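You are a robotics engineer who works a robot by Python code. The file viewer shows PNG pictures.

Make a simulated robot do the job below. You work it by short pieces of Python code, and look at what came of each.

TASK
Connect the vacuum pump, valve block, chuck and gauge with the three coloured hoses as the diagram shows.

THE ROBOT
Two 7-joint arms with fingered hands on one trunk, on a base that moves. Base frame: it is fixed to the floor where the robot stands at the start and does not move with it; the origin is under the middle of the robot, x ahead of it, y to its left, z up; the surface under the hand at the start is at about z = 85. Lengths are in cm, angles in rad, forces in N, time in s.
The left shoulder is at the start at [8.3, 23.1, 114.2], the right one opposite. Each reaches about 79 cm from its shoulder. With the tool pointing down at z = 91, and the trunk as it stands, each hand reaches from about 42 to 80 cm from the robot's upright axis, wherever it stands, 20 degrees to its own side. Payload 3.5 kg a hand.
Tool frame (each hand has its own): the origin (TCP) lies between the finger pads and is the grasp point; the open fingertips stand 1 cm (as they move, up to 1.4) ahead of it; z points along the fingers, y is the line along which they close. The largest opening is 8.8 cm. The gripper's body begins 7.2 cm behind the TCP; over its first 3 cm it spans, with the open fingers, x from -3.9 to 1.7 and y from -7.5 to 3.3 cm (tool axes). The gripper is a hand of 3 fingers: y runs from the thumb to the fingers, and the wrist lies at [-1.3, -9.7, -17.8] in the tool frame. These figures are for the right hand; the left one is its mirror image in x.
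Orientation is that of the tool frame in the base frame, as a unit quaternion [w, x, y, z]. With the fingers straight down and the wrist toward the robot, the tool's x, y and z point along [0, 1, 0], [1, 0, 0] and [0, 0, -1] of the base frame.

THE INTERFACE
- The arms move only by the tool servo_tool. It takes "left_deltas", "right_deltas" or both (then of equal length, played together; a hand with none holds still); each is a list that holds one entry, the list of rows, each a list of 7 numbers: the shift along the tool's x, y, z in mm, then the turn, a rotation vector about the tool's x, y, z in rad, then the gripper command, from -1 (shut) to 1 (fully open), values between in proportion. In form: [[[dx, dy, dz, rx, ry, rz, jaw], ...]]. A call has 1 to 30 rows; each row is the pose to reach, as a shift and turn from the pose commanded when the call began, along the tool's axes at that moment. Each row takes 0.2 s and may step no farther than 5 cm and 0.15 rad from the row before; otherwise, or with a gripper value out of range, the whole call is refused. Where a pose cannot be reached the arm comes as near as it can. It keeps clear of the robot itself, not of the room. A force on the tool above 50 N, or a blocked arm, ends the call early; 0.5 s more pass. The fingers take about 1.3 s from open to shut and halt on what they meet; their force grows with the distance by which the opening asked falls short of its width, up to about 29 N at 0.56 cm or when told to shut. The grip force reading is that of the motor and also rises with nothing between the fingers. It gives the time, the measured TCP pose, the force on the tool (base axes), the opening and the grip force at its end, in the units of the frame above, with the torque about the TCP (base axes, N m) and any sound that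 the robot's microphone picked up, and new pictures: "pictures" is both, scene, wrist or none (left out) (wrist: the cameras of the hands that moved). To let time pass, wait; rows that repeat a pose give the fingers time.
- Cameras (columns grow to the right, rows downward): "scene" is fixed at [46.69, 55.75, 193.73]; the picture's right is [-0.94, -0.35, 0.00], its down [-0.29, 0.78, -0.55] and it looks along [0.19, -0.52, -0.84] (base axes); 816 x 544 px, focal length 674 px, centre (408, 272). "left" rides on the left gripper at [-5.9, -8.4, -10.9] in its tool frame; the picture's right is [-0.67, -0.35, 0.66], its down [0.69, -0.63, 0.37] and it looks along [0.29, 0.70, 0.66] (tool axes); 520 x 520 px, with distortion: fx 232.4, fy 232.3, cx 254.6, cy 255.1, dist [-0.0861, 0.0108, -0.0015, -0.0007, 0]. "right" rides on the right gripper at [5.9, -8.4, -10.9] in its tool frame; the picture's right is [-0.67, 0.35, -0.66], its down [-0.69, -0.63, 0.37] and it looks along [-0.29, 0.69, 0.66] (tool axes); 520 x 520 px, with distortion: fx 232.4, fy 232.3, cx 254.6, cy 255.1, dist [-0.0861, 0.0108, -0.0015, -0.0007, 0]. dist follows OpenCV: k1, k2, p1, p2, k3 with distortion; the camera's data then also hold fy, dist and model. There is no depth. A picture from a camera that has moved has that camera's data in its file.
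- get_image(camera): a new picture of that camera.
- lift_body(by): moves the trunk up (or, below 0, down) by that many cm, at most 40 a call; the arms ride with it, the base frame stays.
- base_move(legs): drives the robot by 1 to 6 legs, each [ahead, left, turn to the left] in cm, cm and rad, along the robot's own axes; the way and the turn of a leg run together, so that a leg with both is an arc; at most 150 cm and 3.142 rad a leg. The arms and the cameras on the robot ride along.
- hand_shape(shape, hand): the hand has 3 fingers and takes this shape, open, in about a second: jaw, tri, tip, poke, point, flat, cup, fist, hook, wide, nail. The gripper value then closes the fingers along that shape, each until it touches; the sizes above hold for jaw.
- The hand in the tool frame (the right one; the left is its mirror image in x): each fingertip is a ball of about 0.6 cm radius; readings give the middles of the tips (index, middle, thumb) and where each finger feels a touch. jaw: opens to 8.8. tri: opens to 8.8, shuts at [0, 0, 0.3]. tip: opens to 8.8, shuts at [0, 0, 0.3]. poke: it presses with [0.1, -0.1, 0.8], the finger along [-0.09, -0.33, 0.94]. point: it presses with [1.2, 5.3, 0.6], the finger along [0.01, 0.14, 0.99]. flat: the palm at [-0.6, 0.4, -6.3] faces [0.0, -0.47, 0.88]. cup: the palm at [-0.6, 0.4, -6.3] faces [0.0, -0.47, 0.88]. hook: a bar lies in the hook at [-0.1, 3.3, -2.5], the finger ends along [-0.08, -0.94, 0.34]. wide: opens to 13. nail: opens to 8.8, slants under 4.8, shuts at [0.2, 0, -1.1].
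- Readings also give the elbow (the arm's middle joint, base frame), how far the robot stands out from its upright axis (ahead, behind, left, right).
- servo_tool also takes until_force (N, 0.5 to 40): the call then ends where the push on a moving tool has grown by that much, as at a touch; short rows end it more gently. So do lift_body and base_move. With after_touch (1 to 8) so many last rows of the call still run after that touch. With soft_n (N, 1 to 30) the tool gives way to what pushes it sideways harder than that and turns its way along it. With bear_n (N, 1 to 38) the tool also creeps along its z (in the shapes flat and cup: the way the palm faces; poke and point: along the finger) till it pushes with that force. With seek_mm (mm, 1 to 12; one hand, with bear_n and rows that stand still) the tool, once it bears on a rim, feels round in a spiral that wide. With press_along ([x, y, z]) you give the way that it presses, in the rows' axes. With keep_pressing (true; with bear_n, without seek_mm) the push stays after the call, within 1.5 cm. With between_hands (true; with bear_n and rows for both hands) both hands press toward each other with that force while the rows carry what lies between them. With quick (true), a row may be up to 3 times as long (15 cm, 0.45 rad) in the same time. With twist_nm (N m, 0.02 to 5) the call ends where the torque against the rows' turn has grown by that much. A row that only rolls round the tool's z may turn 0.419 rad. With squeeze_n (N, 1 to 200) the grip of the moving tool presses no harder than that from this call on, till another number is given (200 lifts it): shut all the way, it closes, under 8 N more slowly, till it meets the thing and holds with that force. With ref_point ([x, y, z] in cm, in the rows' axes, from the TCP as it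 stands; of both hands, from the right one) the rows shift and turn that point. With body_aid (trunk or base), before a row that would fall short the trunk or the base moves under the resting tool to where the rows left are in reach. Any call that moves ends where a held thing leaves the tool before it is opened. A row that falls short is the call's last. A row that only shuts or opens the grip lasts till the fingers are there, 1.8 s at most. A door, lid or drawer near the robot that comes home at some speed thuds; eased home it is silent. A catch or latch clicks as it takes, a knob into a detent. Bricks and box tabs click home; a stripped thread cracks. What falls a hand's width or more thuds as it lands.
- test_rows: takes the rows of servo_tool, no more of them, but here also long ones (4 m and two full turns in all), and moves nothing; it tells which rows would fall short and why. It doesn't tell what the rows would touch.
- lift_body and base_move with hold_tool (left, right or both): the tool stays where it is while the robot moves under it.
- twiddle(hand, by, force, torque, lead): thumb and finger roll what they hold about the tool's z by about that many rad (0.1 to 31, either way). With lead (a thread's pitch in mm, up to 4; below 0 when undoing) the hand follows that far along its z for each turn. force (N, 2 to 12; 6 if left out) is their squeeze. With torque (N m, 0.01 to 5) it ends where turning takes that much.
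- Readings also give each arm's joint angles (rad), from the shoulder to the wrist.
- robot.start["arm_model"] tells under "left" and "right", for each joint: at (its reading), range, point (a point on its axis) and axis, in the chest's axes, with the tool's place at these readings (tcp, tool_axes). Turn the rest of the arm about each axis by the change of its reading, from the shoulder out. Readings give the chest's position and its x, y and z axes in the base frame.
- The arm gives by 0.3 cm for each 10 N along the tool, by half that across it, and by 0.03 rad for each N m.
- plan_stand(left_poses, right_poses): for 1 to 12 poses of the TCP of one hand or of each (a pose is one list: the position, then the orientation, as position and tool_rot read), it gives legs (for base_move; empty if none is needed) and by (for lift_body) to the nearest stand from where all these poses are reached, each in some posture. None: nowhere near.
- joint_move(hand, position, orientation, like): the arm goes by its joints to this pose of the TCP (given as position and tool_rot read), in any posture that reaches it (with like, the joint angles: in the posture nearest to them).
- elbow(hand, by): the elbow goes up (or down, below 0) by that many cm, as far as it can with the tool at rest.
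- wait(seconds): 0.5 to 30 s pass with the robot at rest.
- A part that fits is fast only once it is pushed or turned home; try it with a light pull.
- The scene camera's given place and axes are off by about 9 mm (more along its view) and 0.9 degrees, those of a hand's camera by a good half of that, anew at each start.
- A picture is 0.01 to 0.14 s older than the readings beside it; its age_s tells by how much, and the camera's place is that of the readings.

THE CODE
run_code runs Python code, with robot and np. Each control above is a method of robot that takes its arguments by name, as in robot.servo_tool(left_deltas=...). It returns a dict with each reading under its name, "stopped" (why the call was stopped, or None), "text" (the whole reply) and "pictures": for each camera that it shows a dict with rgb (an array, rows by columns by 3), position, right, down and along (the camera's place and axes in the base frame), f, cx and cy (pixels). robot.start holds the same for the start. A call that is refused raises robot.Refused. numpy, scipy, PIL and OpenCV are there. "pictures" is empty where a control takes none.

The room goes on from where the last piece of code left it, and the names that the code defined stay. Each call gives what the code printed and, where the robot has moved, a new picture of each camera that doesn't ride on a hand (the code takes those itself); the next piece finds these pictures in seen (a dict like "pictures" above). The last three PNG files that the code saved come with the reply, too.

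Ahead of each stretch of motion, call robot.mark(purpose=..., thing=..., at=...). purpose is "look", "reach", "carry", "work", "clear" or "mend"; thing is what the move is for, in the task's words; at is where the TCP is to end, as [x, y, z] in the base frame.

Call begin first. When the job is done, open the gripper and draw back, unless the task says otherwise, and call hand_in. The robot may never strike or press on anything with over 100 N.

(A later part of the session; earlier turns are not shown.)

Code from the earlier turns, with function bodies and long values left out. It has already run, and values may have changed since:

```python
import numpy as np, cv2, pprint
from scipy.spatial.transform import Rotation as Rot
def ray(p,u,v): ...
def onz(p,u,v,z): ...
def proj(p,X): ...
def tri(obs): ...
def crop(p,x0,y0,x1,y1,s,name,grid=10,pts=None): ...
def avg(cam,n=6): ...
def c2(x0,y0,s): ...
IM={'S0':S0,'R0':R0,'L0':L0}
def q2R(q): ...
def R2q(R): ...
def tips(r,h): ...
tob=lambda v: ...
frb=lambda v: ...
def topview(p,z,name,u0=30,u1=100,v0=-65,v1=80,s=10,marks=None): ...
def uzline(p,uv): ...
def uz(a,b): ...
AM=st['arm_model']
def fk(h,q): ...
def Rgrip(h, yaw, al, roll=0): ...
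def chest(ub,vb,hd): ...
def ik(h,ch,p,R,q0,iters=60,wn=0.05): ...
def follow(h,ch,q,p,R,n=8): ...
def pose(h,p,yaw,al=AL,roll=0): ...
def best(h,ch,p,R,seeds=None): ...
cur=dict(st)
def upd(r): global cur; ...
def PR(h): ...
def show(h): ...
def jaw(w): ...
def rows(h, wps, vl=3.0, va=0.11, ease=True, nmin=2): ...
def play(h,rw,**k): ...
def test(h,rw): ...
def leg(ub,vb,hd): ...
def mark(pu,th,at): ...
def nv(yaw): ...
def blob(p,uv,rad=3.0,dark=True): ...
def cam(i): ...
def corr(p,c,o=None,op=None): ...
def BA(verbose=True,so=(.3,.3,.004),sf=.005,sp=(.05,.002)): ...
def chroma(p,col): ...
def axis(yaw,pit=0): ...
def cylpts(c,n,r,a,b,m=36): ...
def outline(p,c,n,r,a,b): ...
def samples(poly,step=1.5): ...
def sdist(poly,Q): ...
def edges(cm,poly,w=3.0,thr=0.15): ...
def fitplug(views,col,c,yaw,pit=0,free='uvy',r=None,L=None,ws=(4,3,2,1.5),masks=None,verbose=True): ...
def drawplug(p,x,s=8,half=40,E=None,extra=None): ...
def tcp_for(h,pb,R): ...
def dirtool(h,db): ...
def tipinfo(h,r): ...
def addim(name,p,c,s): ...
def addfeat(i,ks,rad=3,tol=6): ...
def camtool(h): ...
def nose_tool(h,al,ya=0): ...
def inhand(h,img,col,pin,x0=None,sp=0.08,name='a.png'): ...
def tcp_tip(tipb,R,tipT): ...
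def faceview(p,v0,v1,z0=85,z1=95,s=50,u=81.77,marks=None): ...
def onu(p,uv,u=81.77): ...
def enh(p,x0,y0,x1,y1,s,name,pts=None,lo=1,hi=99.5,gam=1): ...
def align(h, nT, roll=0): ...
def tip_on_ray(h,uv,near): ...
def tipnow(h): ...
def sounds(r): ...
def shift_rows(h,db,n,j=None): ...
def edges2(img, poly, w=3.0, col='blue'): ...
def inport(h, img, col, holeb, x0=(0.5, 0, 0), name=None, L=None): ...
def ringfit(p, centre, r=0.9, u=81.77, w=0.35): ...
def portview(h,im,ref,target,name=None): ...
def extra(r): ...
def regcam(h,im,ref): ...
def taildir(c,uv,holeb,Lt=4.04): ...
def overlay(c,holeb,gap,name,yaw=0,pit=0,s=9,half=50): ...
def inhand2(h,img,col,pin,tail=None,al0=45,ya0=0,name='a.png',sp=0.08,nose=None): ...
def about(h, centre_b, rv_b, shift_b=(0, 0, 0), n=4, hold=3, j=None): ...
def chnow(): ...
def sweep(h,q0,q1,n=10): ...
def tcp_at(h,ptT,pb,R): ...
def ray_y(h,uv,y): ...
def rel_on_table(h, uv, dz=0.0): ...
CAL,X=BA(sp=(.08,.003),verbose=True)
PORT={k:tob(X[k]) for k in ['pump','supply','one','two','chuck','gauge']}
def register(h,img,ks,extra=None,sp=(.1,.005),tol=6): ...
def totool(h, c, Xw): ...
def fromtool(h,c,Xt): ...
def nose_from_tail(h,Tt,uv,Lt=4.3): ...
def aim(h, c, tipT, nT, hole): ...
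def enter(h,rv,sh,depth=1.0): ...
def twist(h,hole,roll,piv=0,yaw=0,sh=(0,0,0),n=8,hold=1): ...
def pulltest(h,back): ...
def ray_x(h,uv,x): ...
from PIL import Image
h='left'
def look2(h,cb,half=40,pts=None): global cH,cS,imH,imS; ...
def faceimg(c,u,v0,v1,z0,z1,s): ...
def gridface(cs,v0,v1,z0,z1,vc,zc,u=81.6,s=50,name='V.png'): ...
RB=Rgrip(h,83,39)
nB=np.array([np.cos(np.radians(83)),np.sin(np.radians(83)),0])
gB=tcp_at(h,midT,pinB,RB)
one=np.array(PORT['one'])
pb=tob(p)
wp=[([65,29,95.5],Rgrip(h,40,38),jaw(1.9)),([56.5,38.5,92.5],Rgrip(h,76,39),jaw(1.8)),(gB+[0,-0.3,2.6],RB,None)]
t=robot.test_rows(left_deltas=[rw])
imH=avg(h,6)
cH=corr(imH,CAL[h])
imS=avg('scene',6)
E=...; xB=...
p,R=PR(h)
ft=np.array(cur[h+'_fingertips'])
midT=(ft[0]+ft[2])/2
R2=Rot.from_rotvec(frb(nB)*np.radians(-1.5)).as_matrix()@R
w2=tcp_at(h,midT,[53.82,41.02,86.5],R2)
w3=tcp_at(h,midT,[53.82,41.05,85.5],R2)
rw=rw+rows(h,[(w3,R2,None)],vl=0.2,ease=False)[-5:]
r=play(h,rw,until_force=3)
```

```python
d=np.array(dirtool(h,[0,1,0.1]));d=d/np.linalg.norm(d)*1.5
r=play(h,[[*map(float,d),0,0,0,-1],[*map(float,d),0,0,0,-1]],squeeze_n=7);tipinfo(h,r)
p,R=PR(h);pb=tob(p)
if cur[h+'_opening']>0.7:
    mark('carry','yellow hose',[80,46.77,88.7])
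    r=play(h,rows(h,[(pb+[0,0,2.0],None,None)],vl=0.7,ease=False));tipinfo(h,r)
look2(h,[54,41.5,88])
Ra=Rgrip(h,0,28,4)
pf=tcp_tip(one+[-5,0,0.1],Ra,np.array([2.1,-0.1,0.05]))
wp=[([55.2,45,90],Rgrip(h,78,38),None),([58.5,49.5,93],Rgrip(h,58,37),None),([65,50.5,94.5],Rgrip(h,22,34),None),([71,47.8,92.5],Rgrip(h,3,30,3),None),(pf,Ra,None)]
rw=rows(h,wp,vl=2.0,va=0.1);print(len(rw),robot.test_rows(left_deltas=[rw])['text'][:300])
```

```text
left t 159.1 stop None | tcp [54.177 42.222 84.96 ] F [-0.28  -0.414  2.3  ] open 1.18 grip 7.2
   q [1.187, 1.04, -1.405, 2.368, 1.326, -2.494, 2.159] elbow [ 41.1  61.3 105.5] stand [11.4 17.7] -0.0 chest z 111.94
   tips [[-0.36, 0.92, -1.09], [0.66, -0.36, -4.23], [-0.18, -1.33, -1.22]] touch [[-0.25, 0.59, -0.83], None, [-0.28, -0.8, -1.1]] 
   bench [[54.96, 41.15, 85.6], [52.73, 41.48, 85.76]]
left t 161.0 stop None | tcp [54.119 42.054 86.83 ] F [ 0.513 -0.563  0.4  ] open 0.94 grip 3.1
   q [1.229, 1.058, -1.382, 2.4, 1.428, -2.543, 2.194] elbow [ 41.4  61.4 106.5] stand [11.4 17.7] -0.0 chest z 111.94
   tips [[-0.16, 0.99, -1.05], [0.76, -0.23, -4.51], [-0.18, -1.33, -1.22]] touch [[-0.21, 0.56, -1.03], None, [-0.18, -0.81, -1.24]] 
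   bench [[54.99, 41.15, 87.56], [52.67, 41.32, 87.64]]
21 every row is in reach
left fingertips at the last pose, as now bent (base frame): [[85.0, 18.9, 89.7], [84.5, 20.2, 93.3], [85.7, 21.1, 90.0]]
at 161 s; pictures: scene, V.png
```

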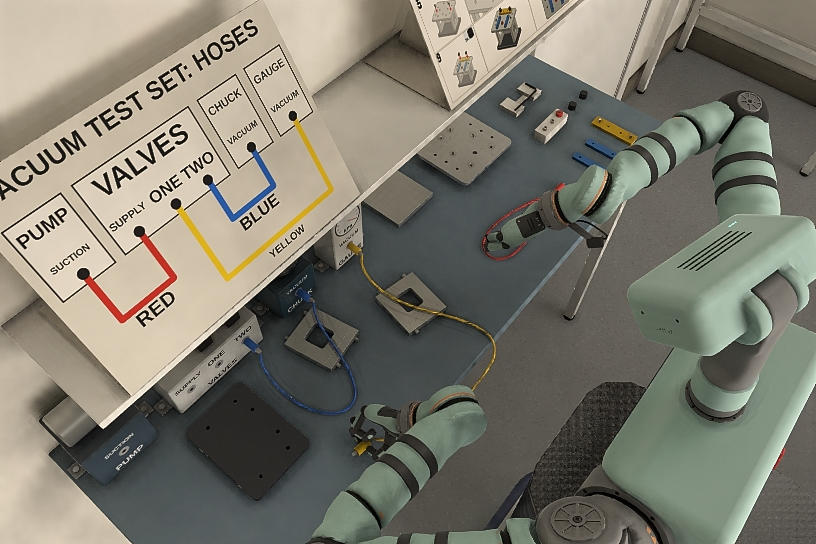

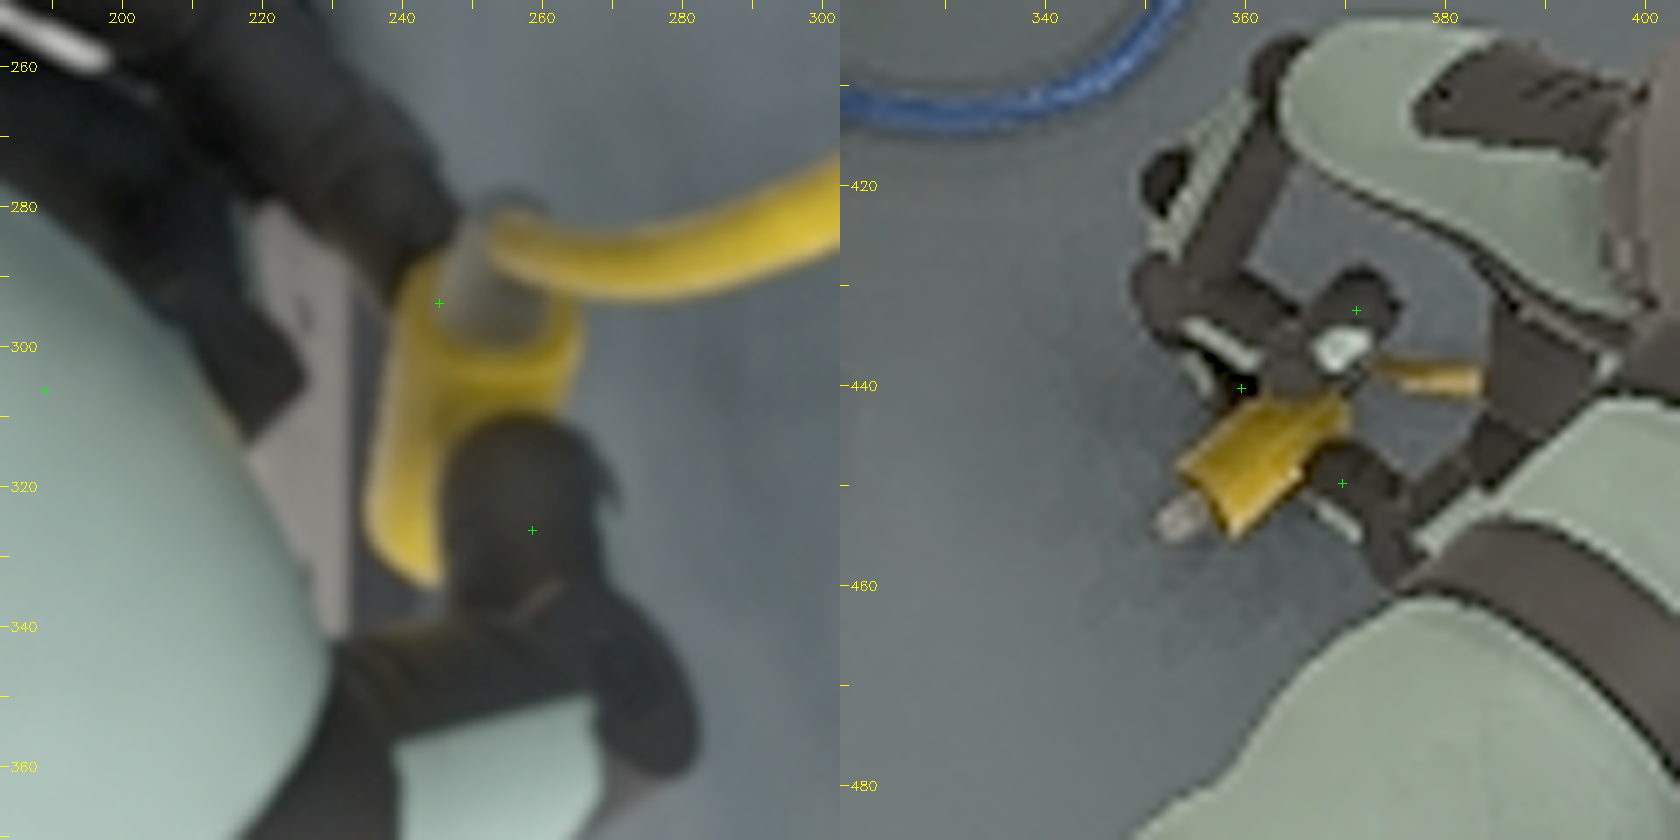

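```python
r=play(h,rw,squeeze_n=24);tipinfo(h,r)
imH=avg(h,8);imS=avg('scene',4);imR=avg('right',8);cS=corr(imS,CAL['scene']);cR=corr(imR,CAL['right']);cH=corr(imH,CAL[h])
Image.fromarray(np.hstack([cv2.resize(i['rgb'],None,fx=1.7,fy=1.7,interpolation=cv2.INTER_CUBIC) for i in (imH,imR)])).save('L.png')
topview(cS,85.6,'T.png',38,86,-5,62,14);
ft=np.array(cur[h+'_fingertips']);pin=(ft[0]+ft[2])/2
x,tipT,nT=inhand2(h,imH,'yellow',pin+[0.1,0,0.08],al0=30,ya0=0,name='a.png')
```

```text
left t 165.6 stop None | tcp [74.822 46.81  88.94 ] F [ 1.261  0.331 -0.4  ] open 0.76 grip 10.7
   q [1.258, 1.18, -1.154, 1.312, 2.313, -0.97, -1.332] elbow [ 39.8  63.6 110.5] stand [11.4 17.7] -0.0 chest z 112.46
   tips [[-0.28, 0.86, -0.97], [0.78, -0.25, -4.99], [-0.13, -1.27, -1.21]] touch [[-0.26, 0.57, -0.97], None, [-0.22, -0.78, -1.26]] 
   bench [[74.12, 45.9, 89.6], [74.13, 48.01, 90.03]]
centre [ 0.086 -0.255 -0.861] tilt 29.6 yaw -3.8 pinch behind centre 0.24 nose tip [ 1.946 -0.395  0.197] n 46 med 0.34
at 166 s; pictures: scene, L.png, T.png, a.png
```

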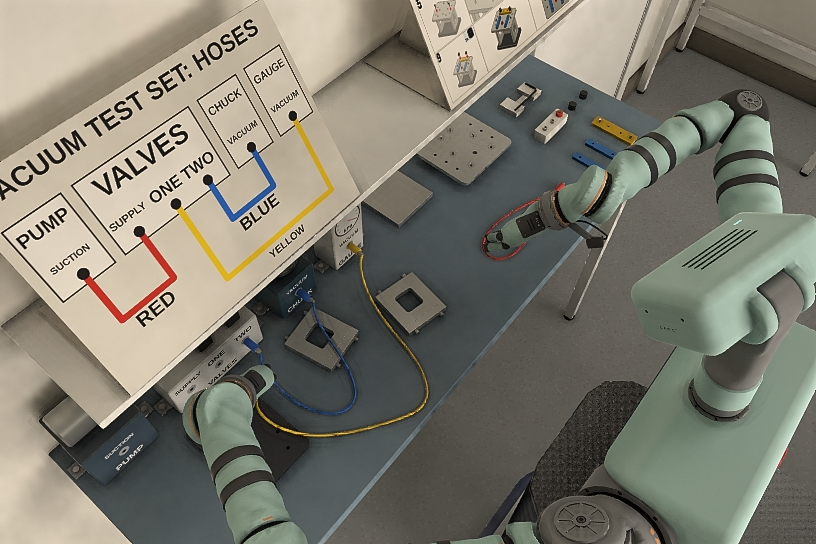

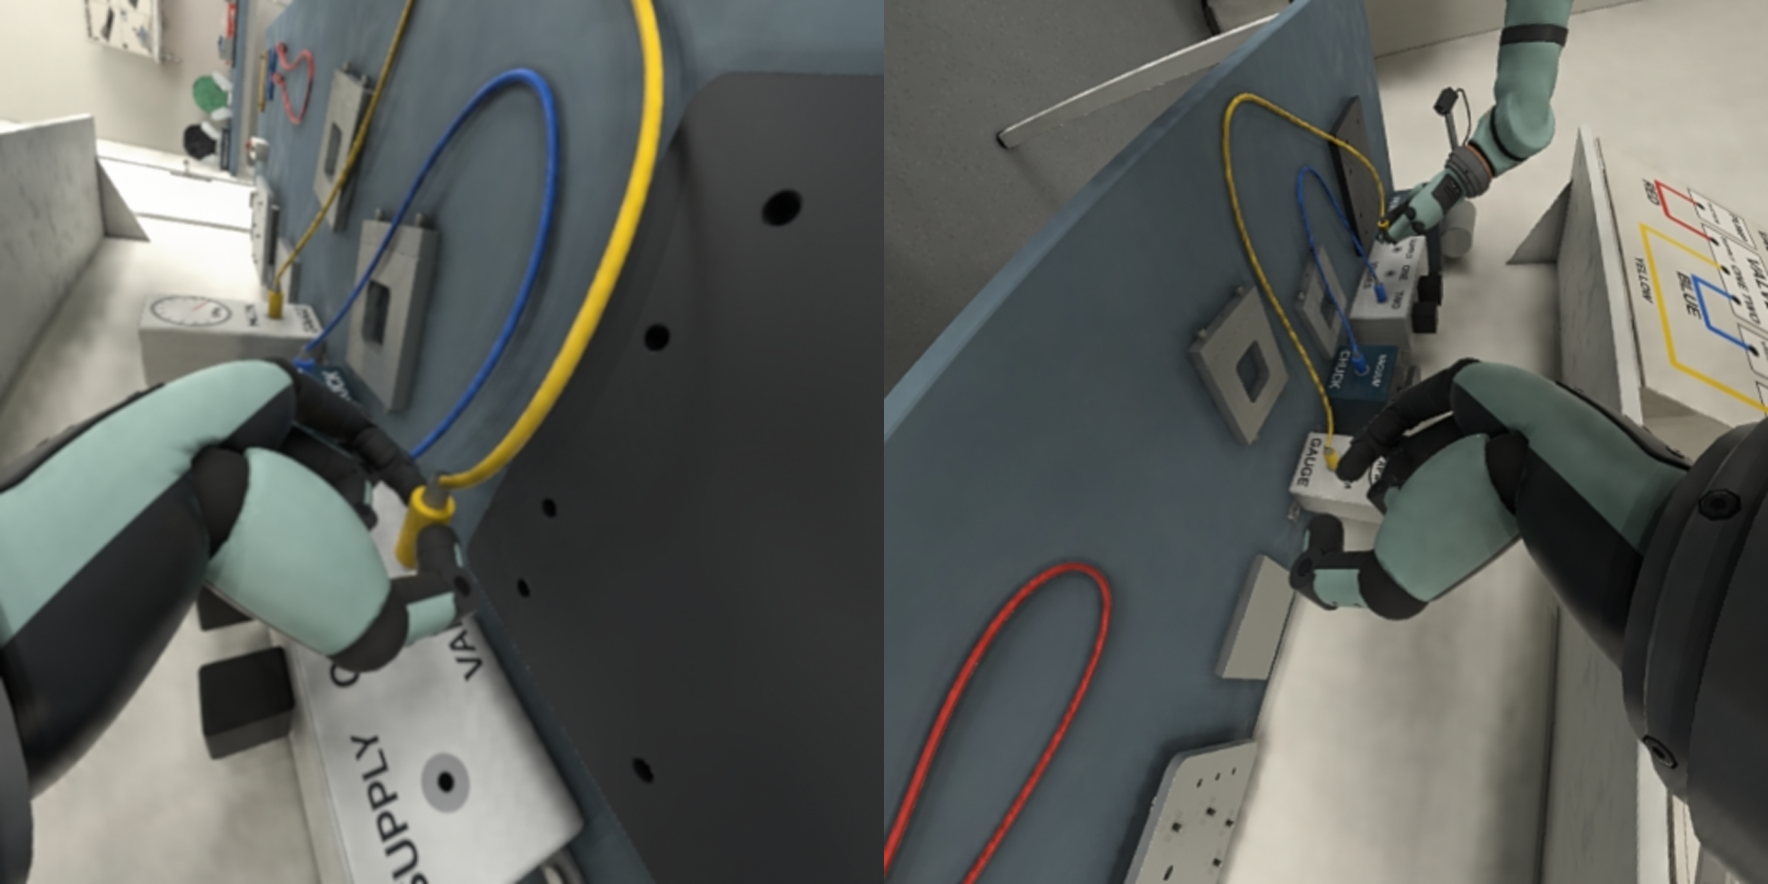

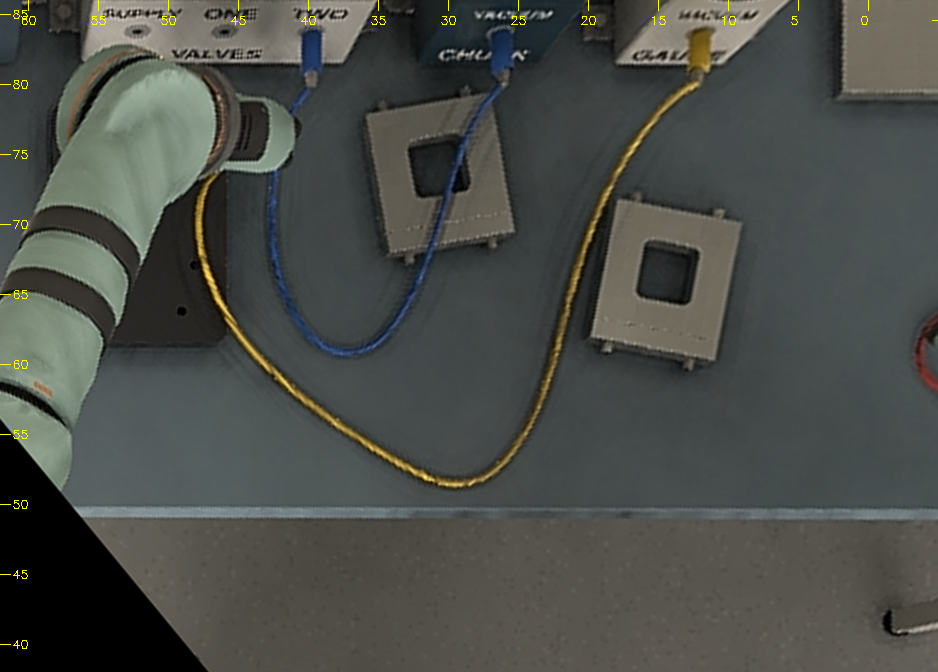

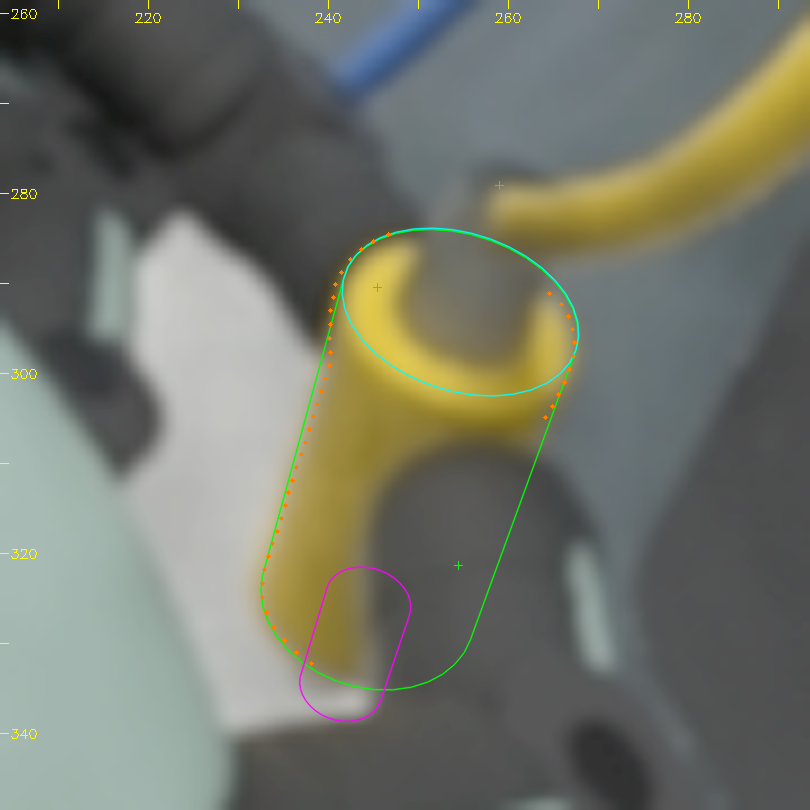

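```python
x,tipT,nT=inhand2(h,imH,'yellow',pin+[0.1,0,0.08],tail=np.array([258.3,281.3]),al0=30,ya0=0,name='a.png')
c=regcam(h,imH,'supply');print(tob(c['position'])-tob(cH['position']))
print(PORT)
c2=register(h,imH,['supply','bp1','bp2','bp3','bp4'])
rv,sh=aim(h,c,tipT,nT,one);rv2,sh2=aim(h,c2,tipT,nT,one)
gridface([c,c2],42,57,84.5,95,47,90,u=81.7)
```

```text
centre [ 0.124 -0.252 -0.833] tilt 31.0 yaw -1.2 pinch behind centre 0.29 nose tip [ 1.962 -0.298  0.272] n 44 med 0.29
[ 0.    -0.115  0.063]
{'pump': array([81.685, 66.342, 89.549]), 'supply': array([81.691, 52.761, 89.537]), 'one': array([81.666, 46.773, 89.545]), 'two': array([81.664, 40.787, 89.559]), 'chuck': array([81.586, 27.831, 89.557]), 'gauge': array([81.56 , 14.041, 89.564])}
   reg 5 [-0.058  0.019  0.169  0.    -0.002  0.   ] 0.16
   turn [ 0.  -2.7 -1.6] to hole [ 5.08 -0.2  -0.29]
   turn [ 0.  -2.6 -1.6] to hole [ 4.95 -0.18 -0.22]
at 166 s; pictures: a.png, V.png
```

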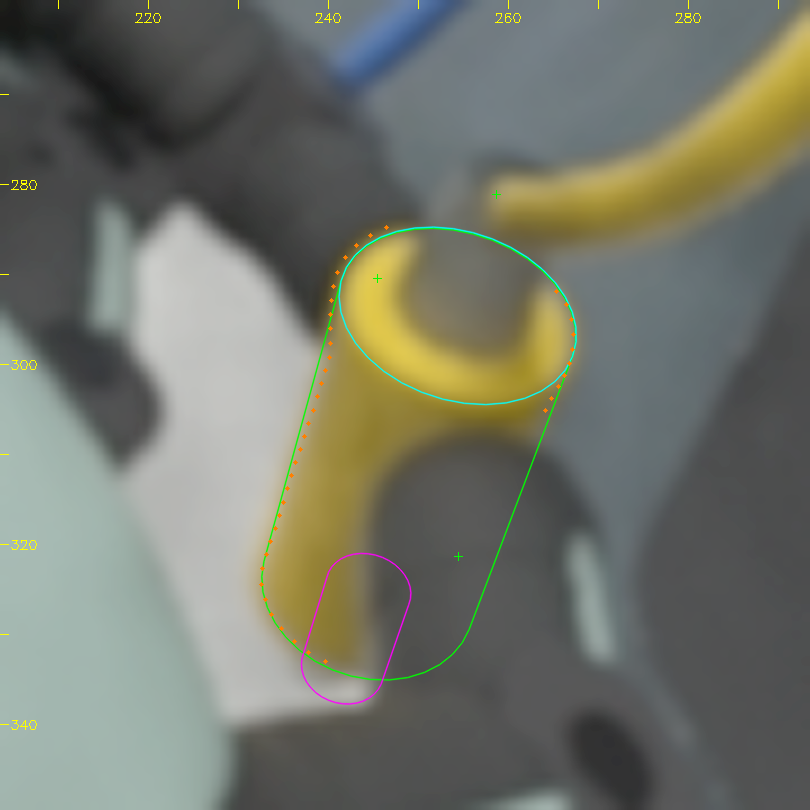

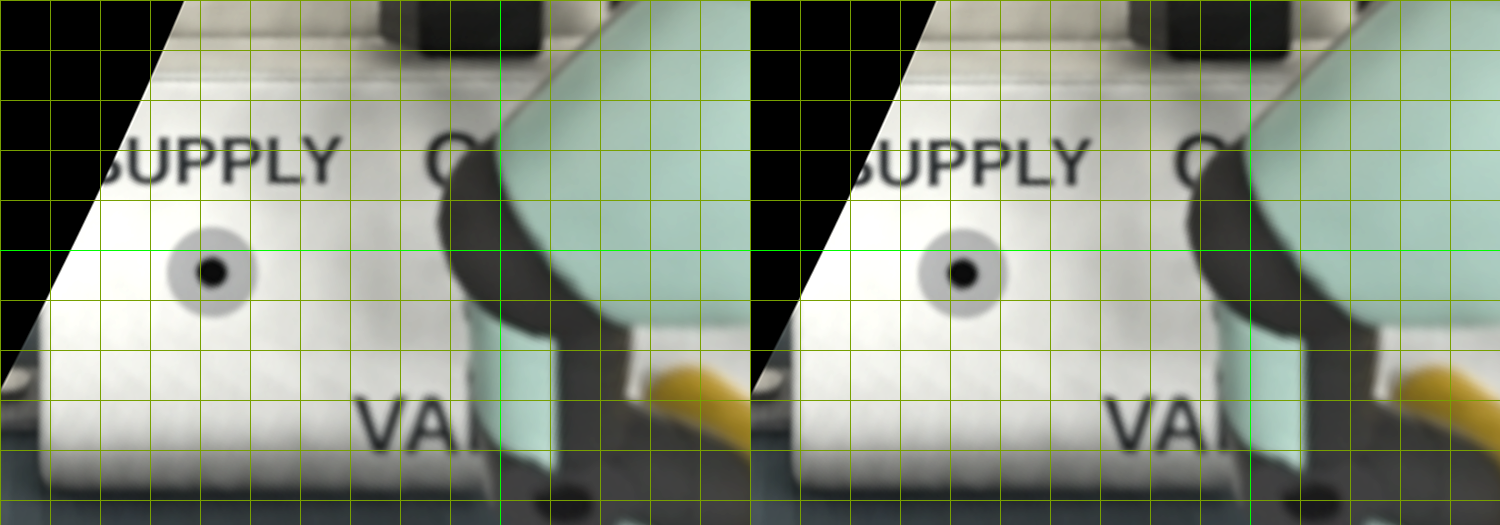

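```python
def approach(h,rv,sh,gap=0.85):
    p,R=PR(h);C=p+R@tipT;Q=Rot.from_rotvec(frb(np.radians(rv))).as_matrix();R2=Q@R;p2=tob(C+Q@(p-C))
    r=play(h,rows(h,[(p2+sh-[gap,0,0],R2,None)],vl=1.0,va=0.05),until_force=4);tipinfo(h,r);print(tipnow(h));return r
r=approach(h,rv2,sh2)
imH=avg(h,8);cH=corr(imH,CAL[h])
ft=np.array(cur[h+'_fingertips']);pin=(ft[0]+ft[2])/2
x,tipT,nT=inhand2(h,imH,'yellow',pin+[0.1,0,0.08],tail=np.array([258.3,281.3]),al0=30,ya0=0,name='a.png')
c=regcam(h,imH,'supply');c2=register(h,imH,['supply','bp1','bp2','bp3','bp4'])
rv,sh=aim(h,c,tipT,nT,one);rv2,sh2=aim(h,c2,tipT,nT,one)
overlay(c2,one,1.7,'b.png');
```

```text
left t 167.9 stop None | tcp [78.852 46.756 88.6  ] F [ 0.985 -0.4    0.3  ] open 0.76 grip 10.3
   q [1.279, 1.033, -1.1, 1.059, 2.351, -1.056, -1.468] elbow [ 42.5  60.6 109. ] stand [11.4 17.7] -0.0 chest z 112.45
   tips [[-0.28, 0.86, -0.97], [0.78, -0.25, -4.99], [-0.13, -1.27, -1.21]] touch [[-0.13, 0.62, -0.99], None, [-0.2, -0.8, -1.18]] 
   bench [[78.09, 45.87, 89.22], [78.14, 47.97, 89.66]]
[80.679 46.956 89.397]
centre [ 0.144 -0.228 -0.835] tilt 30.8 yaw -0.9 pinch behind centre 0.30 nose tip [ 1.987 -0.262  0.262] n 44 med 0.26
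   reg 3 [-0.057  0.018  0.178  0.001 -0.003 -0.001] 0.24
   turn [-0.   0.3  0.4] to hole [ 1.    0.05 -0.01]
   turn [-0.   0.3  0.4] to hole [0.87 0.07 0.06]
at 168 s; pictures: scene, a.png, b.png
```

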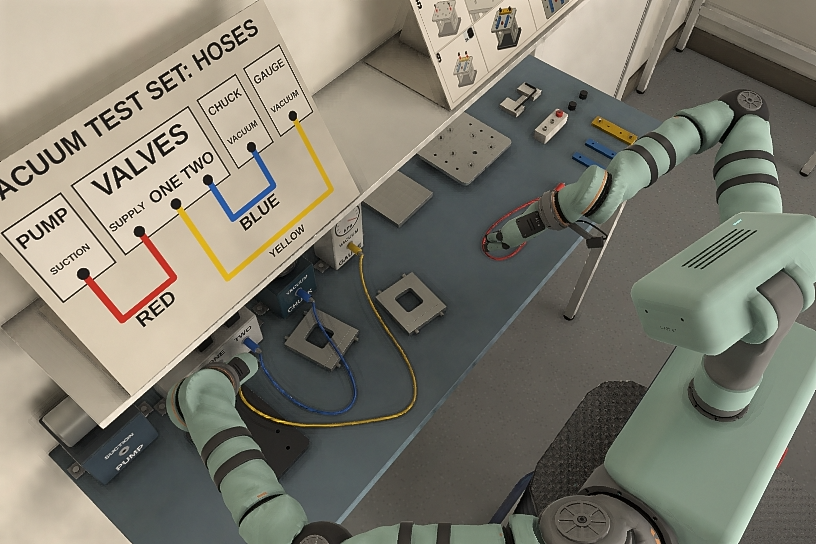

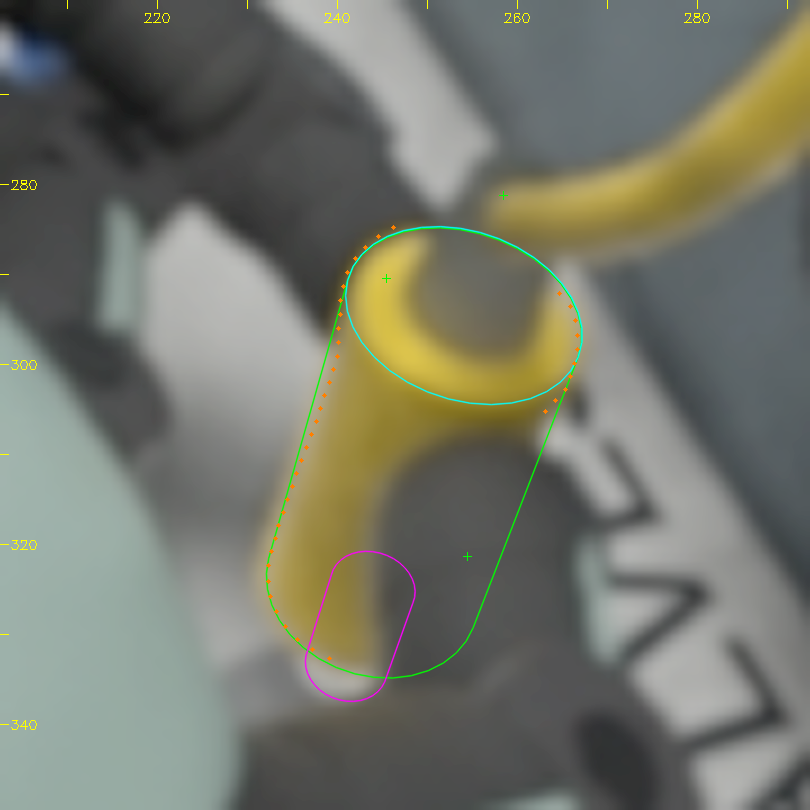

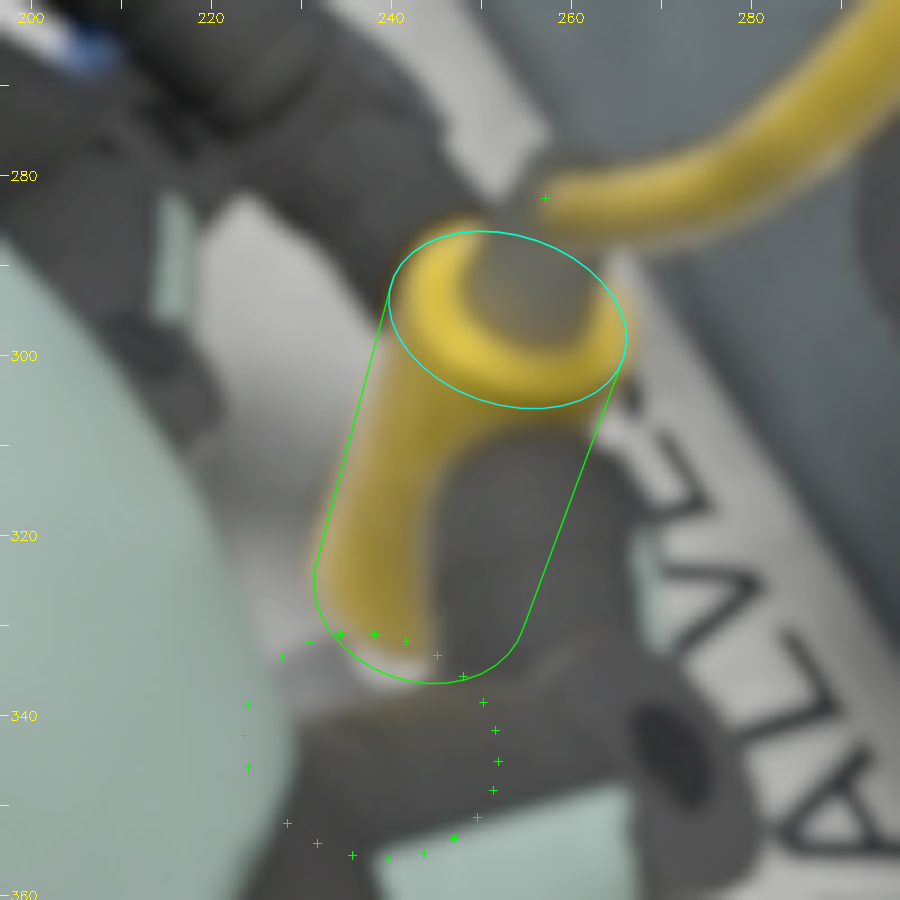

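```python
r=enter(h,rv2,np.array([0.9,0.06,0.04]))
imH=avg(h,6);cH=corr(imH,CAL[h]);c2=register(h,imH,['supply','bp1','bp2','bp3','bp4'])
overlay(c2,one,0.6,'b.png');
hp=tipnow(h);hp[0]=81.67
rw=twist(h,hp,-26,piv=4,yaw=0);print(robot.test_rows(left_deltas=[rw])['text'][:300])
```

```text
left t 169.8 stop stopped in row 7 (left hand): the force on the tool changed by as much as was asked; the commanded pose now lies on the row's line, as far along as the tool got | tcp [80.041 46.712 88.55 ] F [ 0.218  0.287 -0.4  ] open 0.77 grip 20.2
   q [1.299, 0.986, -1.089, 0.974, 2.358, -1.086, -1.484] elbow [ 43.5  59.4 108.7] stand [11.4 17.7] -0.0 chest z 112.45
   tips [[-0.28, 0.86, -0.97], [0.79, -0.19, -4.9], [-0.34, -1.22, -1.22]] touch [[-0.11, 0.54, -0.9], None, [-0.18, -0.77, -1.02]] 
   bench [[79.29, 45.82, 89.17], [79.14, 47.88, 89.51]]
   tip [81.882 46.89  89.365] None
   reg 4 [-0.022  0.036  0.088  0.002 -0.001  0.   ] 0.4
   end wrist [71.1 61.2 99.3] camera [69.1 56.4 90.7]
every row is in reach
left fingertips at the last pose, as now bent (base frame): [[89.8, 17.4, 89.9], [89.3, 20.1, 92.9], [90.4, 19.3, 89.2]]
at 170 s; pictures: scene, b.png
```

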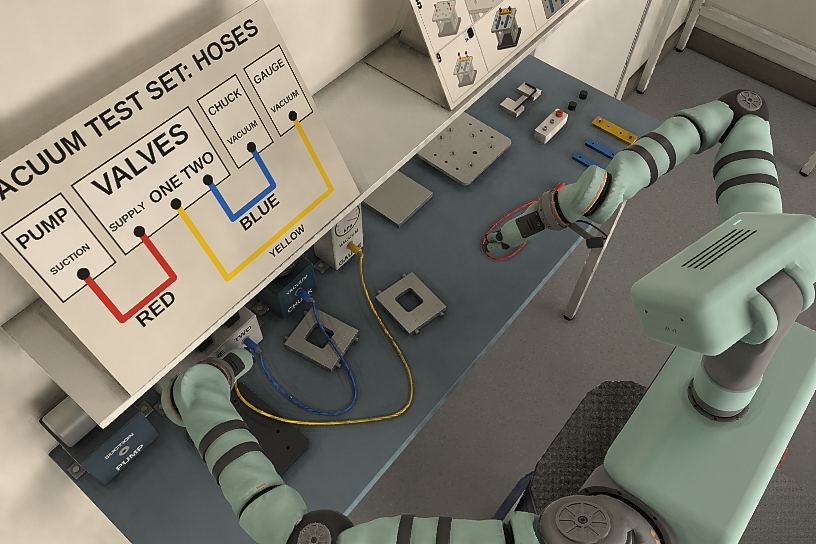

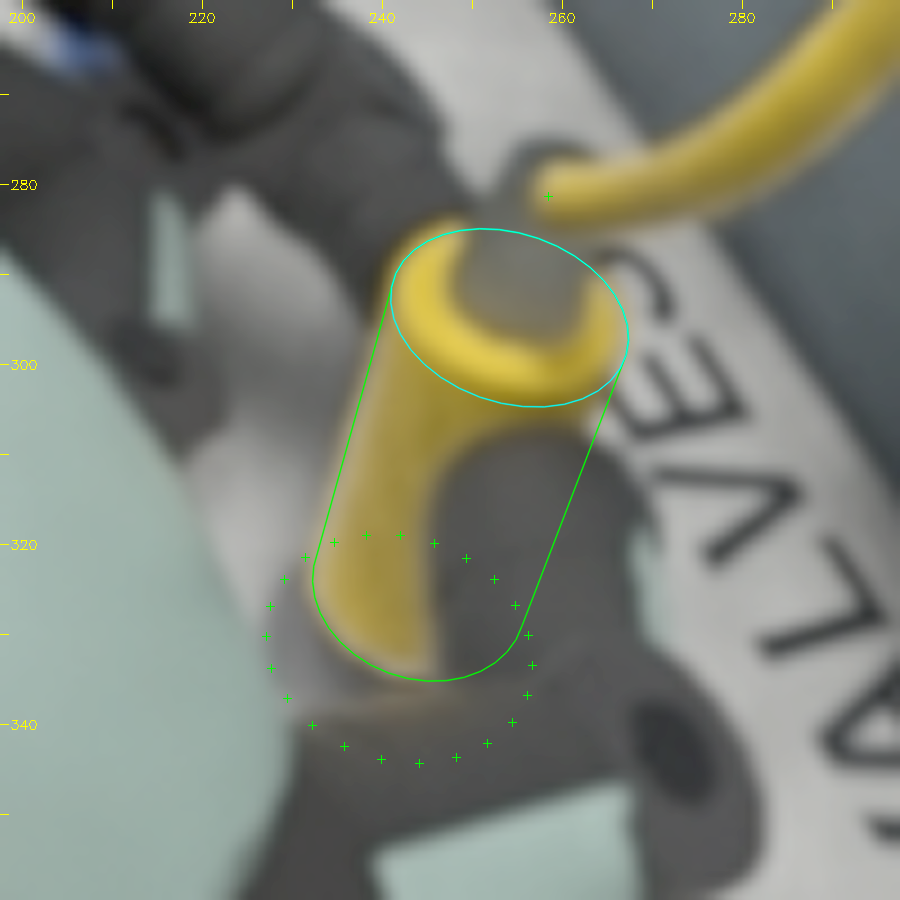

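```python
mark('work','yellow hose',tob(PR(h)[0])+[0.6,0,0])
r=play(h,rw,bear_n=18,press_along=dirtool(h,[1,0,0]));tipinfo(h,r);print(r.get('heard'),tipnow(h))
imH=avg(h,6);cH=corr(imH,CAL[h]);c2=register(h,imH,['supply','bp1','bp2','bp3','bp4'])
overlay(c2,one,0.05,'b.png');
```

```text
left t 172.0 stop None | tcp [81.013 46.351 88.91 ] F [-16.937  -1.209  -4.6  ] open 0.83 grip 23.9
   q [1.161, 0.827, -0.75, 0.62, 2.752, -1.312, -1.763] elbow [ 43.9  56.8 104. ] stand [11.4 17.7] 0.1 chest z 112.45
   tips [[-0.46, 0.83, -1.05], [0.79, -0.19, -4.9], [-0.38, -1.19, -1.24]] touch [[-0.09, 0.5, -0.78], None, [-0.31, -0.76, -1.0]] 
   bench [[80.02, 45.82, 89.77], [80.01, 47.77, 89.2]]
snap [82.795 46.913 89.681]
   reg 3 [-0.025 -0.036  0.062  0.003  0.    -0.   ] 0.45
at 172 s; pictures: scene, b.png
```

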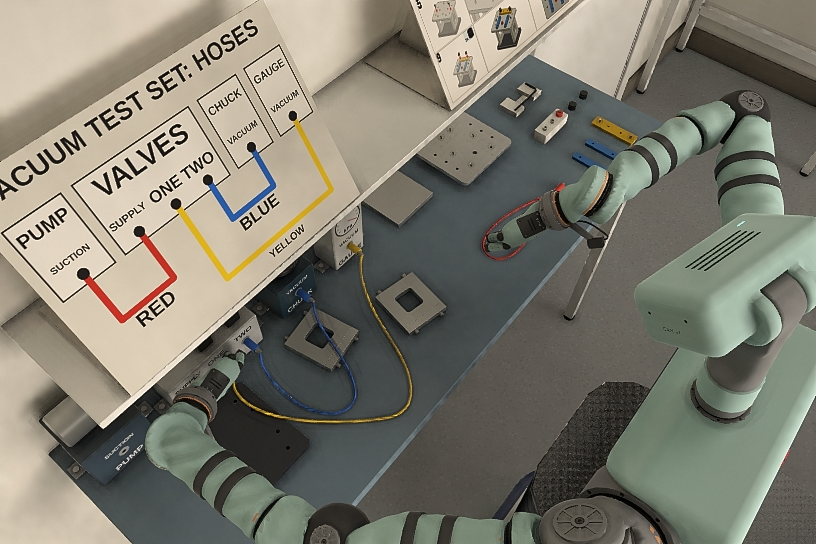

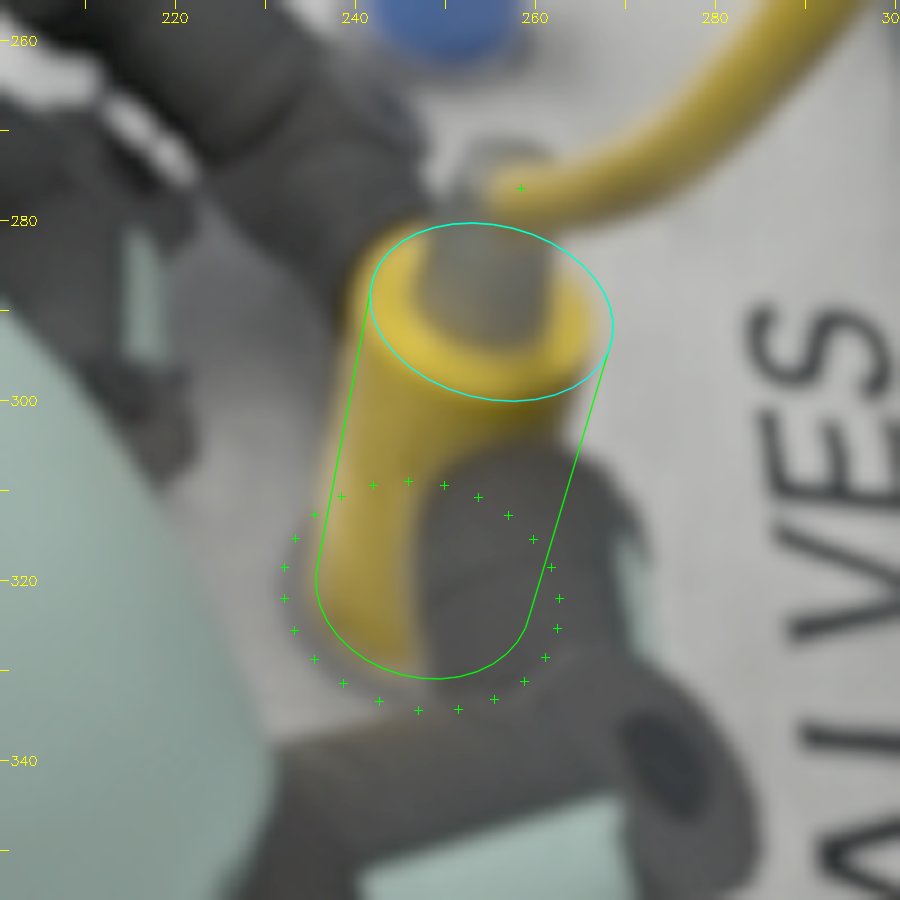

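```python
f=pulltest(h,1.2);tipinfo(h,cur)
imH=avg(h,4);c2=register(h,imH,['supply','bp1','bp2','bp3','bp4']);overlay(c2,one,0.05,'b.png');
ims=[]
for k in ['L0','L1','L2','L3','L12','L13','L18','L30']:
    im=IM[k]['rgb'].copy();cv2.putText(im,k+' '+str(tob(IM[k]['position']).round(0)),(5,20),0,.6,(255,0,0),2);ims.append(im)
Image.fromarray(np.vstack([np.hstack(ims[:4]),np.hstack(ims[4:])])).save('V.png')
```

```text
left t 173.1 stop None | tcp [80.512 46.516 88.7  ] F [ 8.657  0.67  -2.7  ] open 0.6 grip 24.3
   q [1.091, 0.86, -0.672, 0.745, 2.67, -1.269, -1.716] elbow [ 42.8  58.3 103.6] stand [11.4 17.7] -0.0 chest z 112.43
   pull [ 8.489  0.728 -2.3  ] None
   tips [[-0.3, 0.89, -1.02], [0.79, -0.19, -4.9], [-0.04, -1.21, -1.19]] touch [[-0.09, 0.51, -0.82], None, [-0.05, -0.78, -0.91]] 
   bench [[79.67, 45.94, 89.65], [79.81, 48.0, 89.13]]
   reg 3 [-0.053 -0.099  0.029  0.002 -0.001 -0.004] 0.27
at 173 s; pictures: scene, b.png
```

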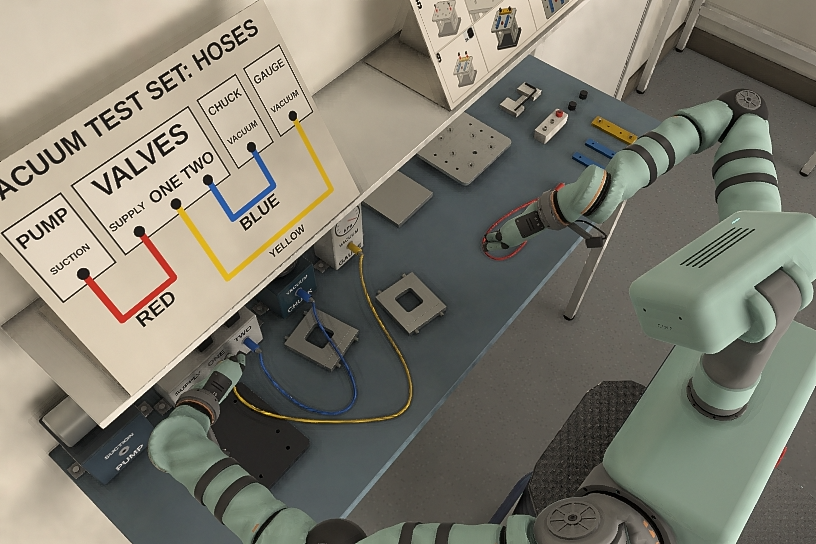

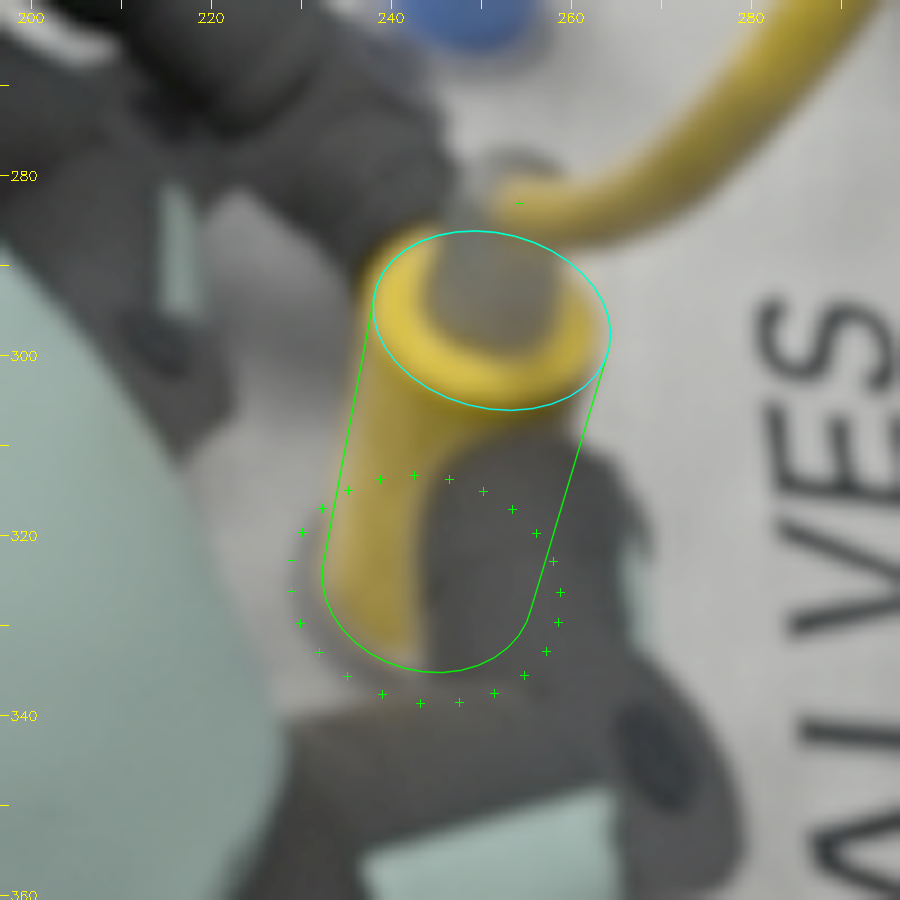

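```python
big=np.vstack([np.hstack(ims[:4]),np.hstack(ims[4:])])
Image.fromarray(cv2.resize(big,None,fx=0.85,fy=0.85,interpolation=cv2.INTER_AREA)).save('M.png')
```

```text
at 173 s; pictures: M.png
```

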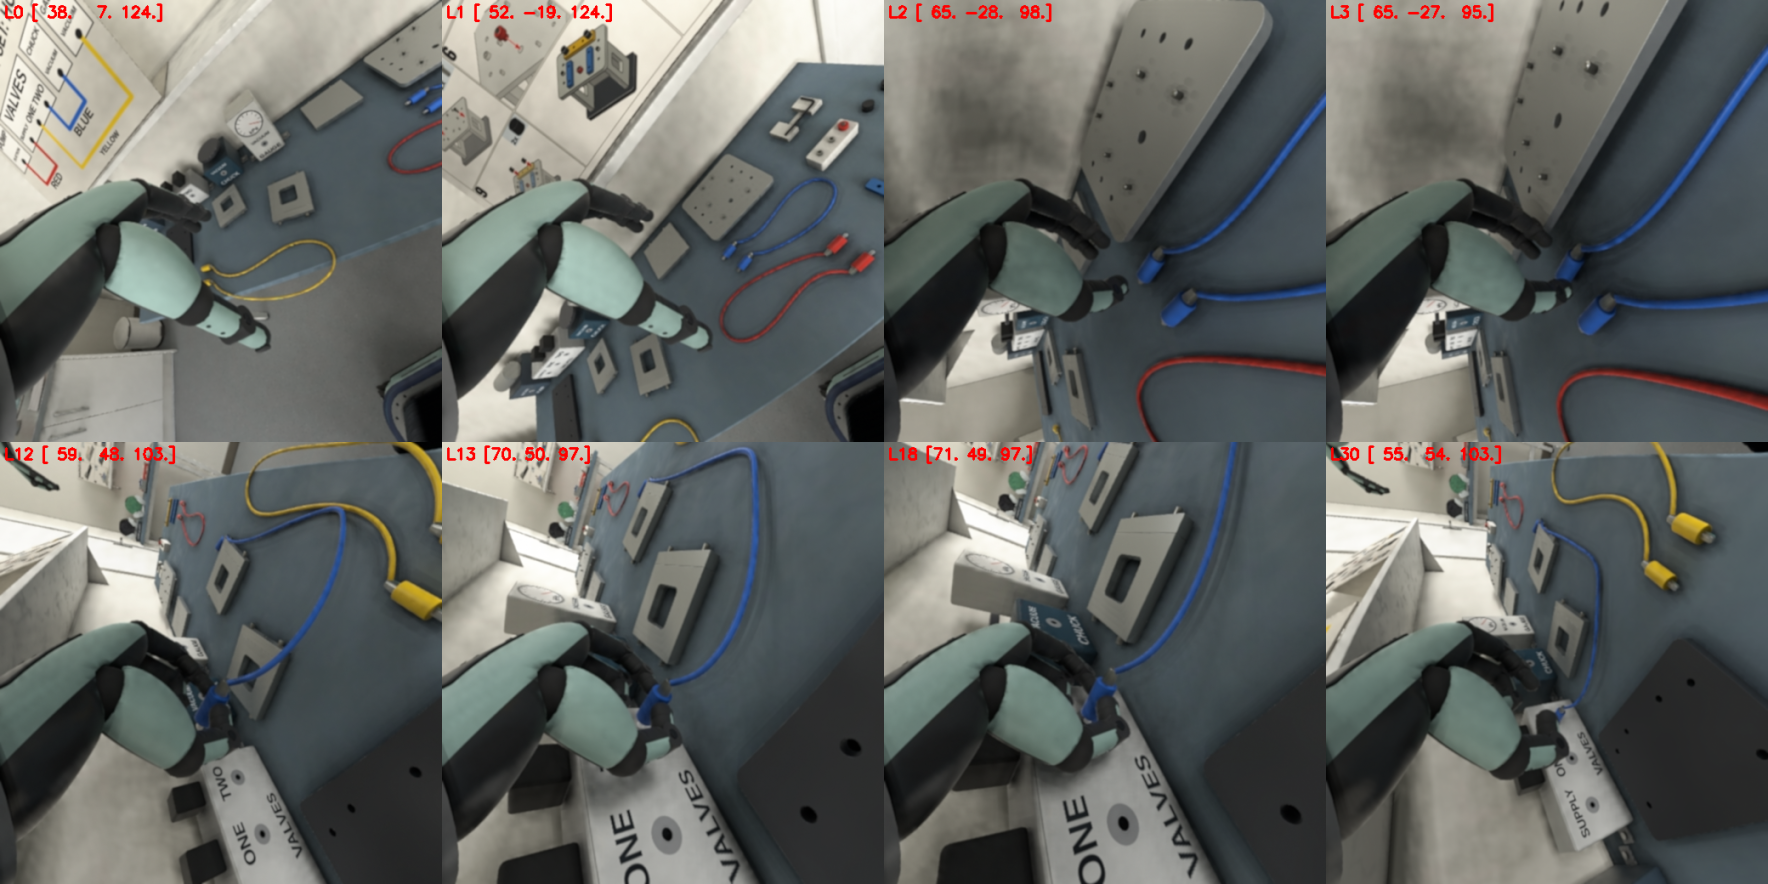

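```python
c0=corr(IM['L0'],CAL['left'])
for uv in [(206,414),(209,515),(192,390),(192,408)]:
    o,d=ray(c0,*uv);print(uv,tob(o+d*(-o[2]/d[2])).round(0))
imS=avg('scene',8);cS=corr(imS,CAL['scene']);imR=avg('right',8);cR=corr(imR,CAL['right'])
topview(cS,85.6,'T.png',46,72,-48,4,26);
topview(corr(IM['S0'],CAL['scene']),85.6,'T0.png',46,72,-48,4,26);
print(AM['right']['range'])
```

```text
(206, 414) [ 42. 161.   0.]
(209, 515) [-15. 161.   0.]
(192, 390) [ 60. 177.   0.]
(192, 408) [ 47. 177.   0.]
[[-1.15192, 2.96706], [-0.40143, 2.56563], [-2.56563, 2.56563], [0.03491, 2.51327], [-2.86234, 2.86234], [-2.86234, 2.86234], [-3.00197, 3.00197]]
at 173 s; pictures: T.png, T0.png
```

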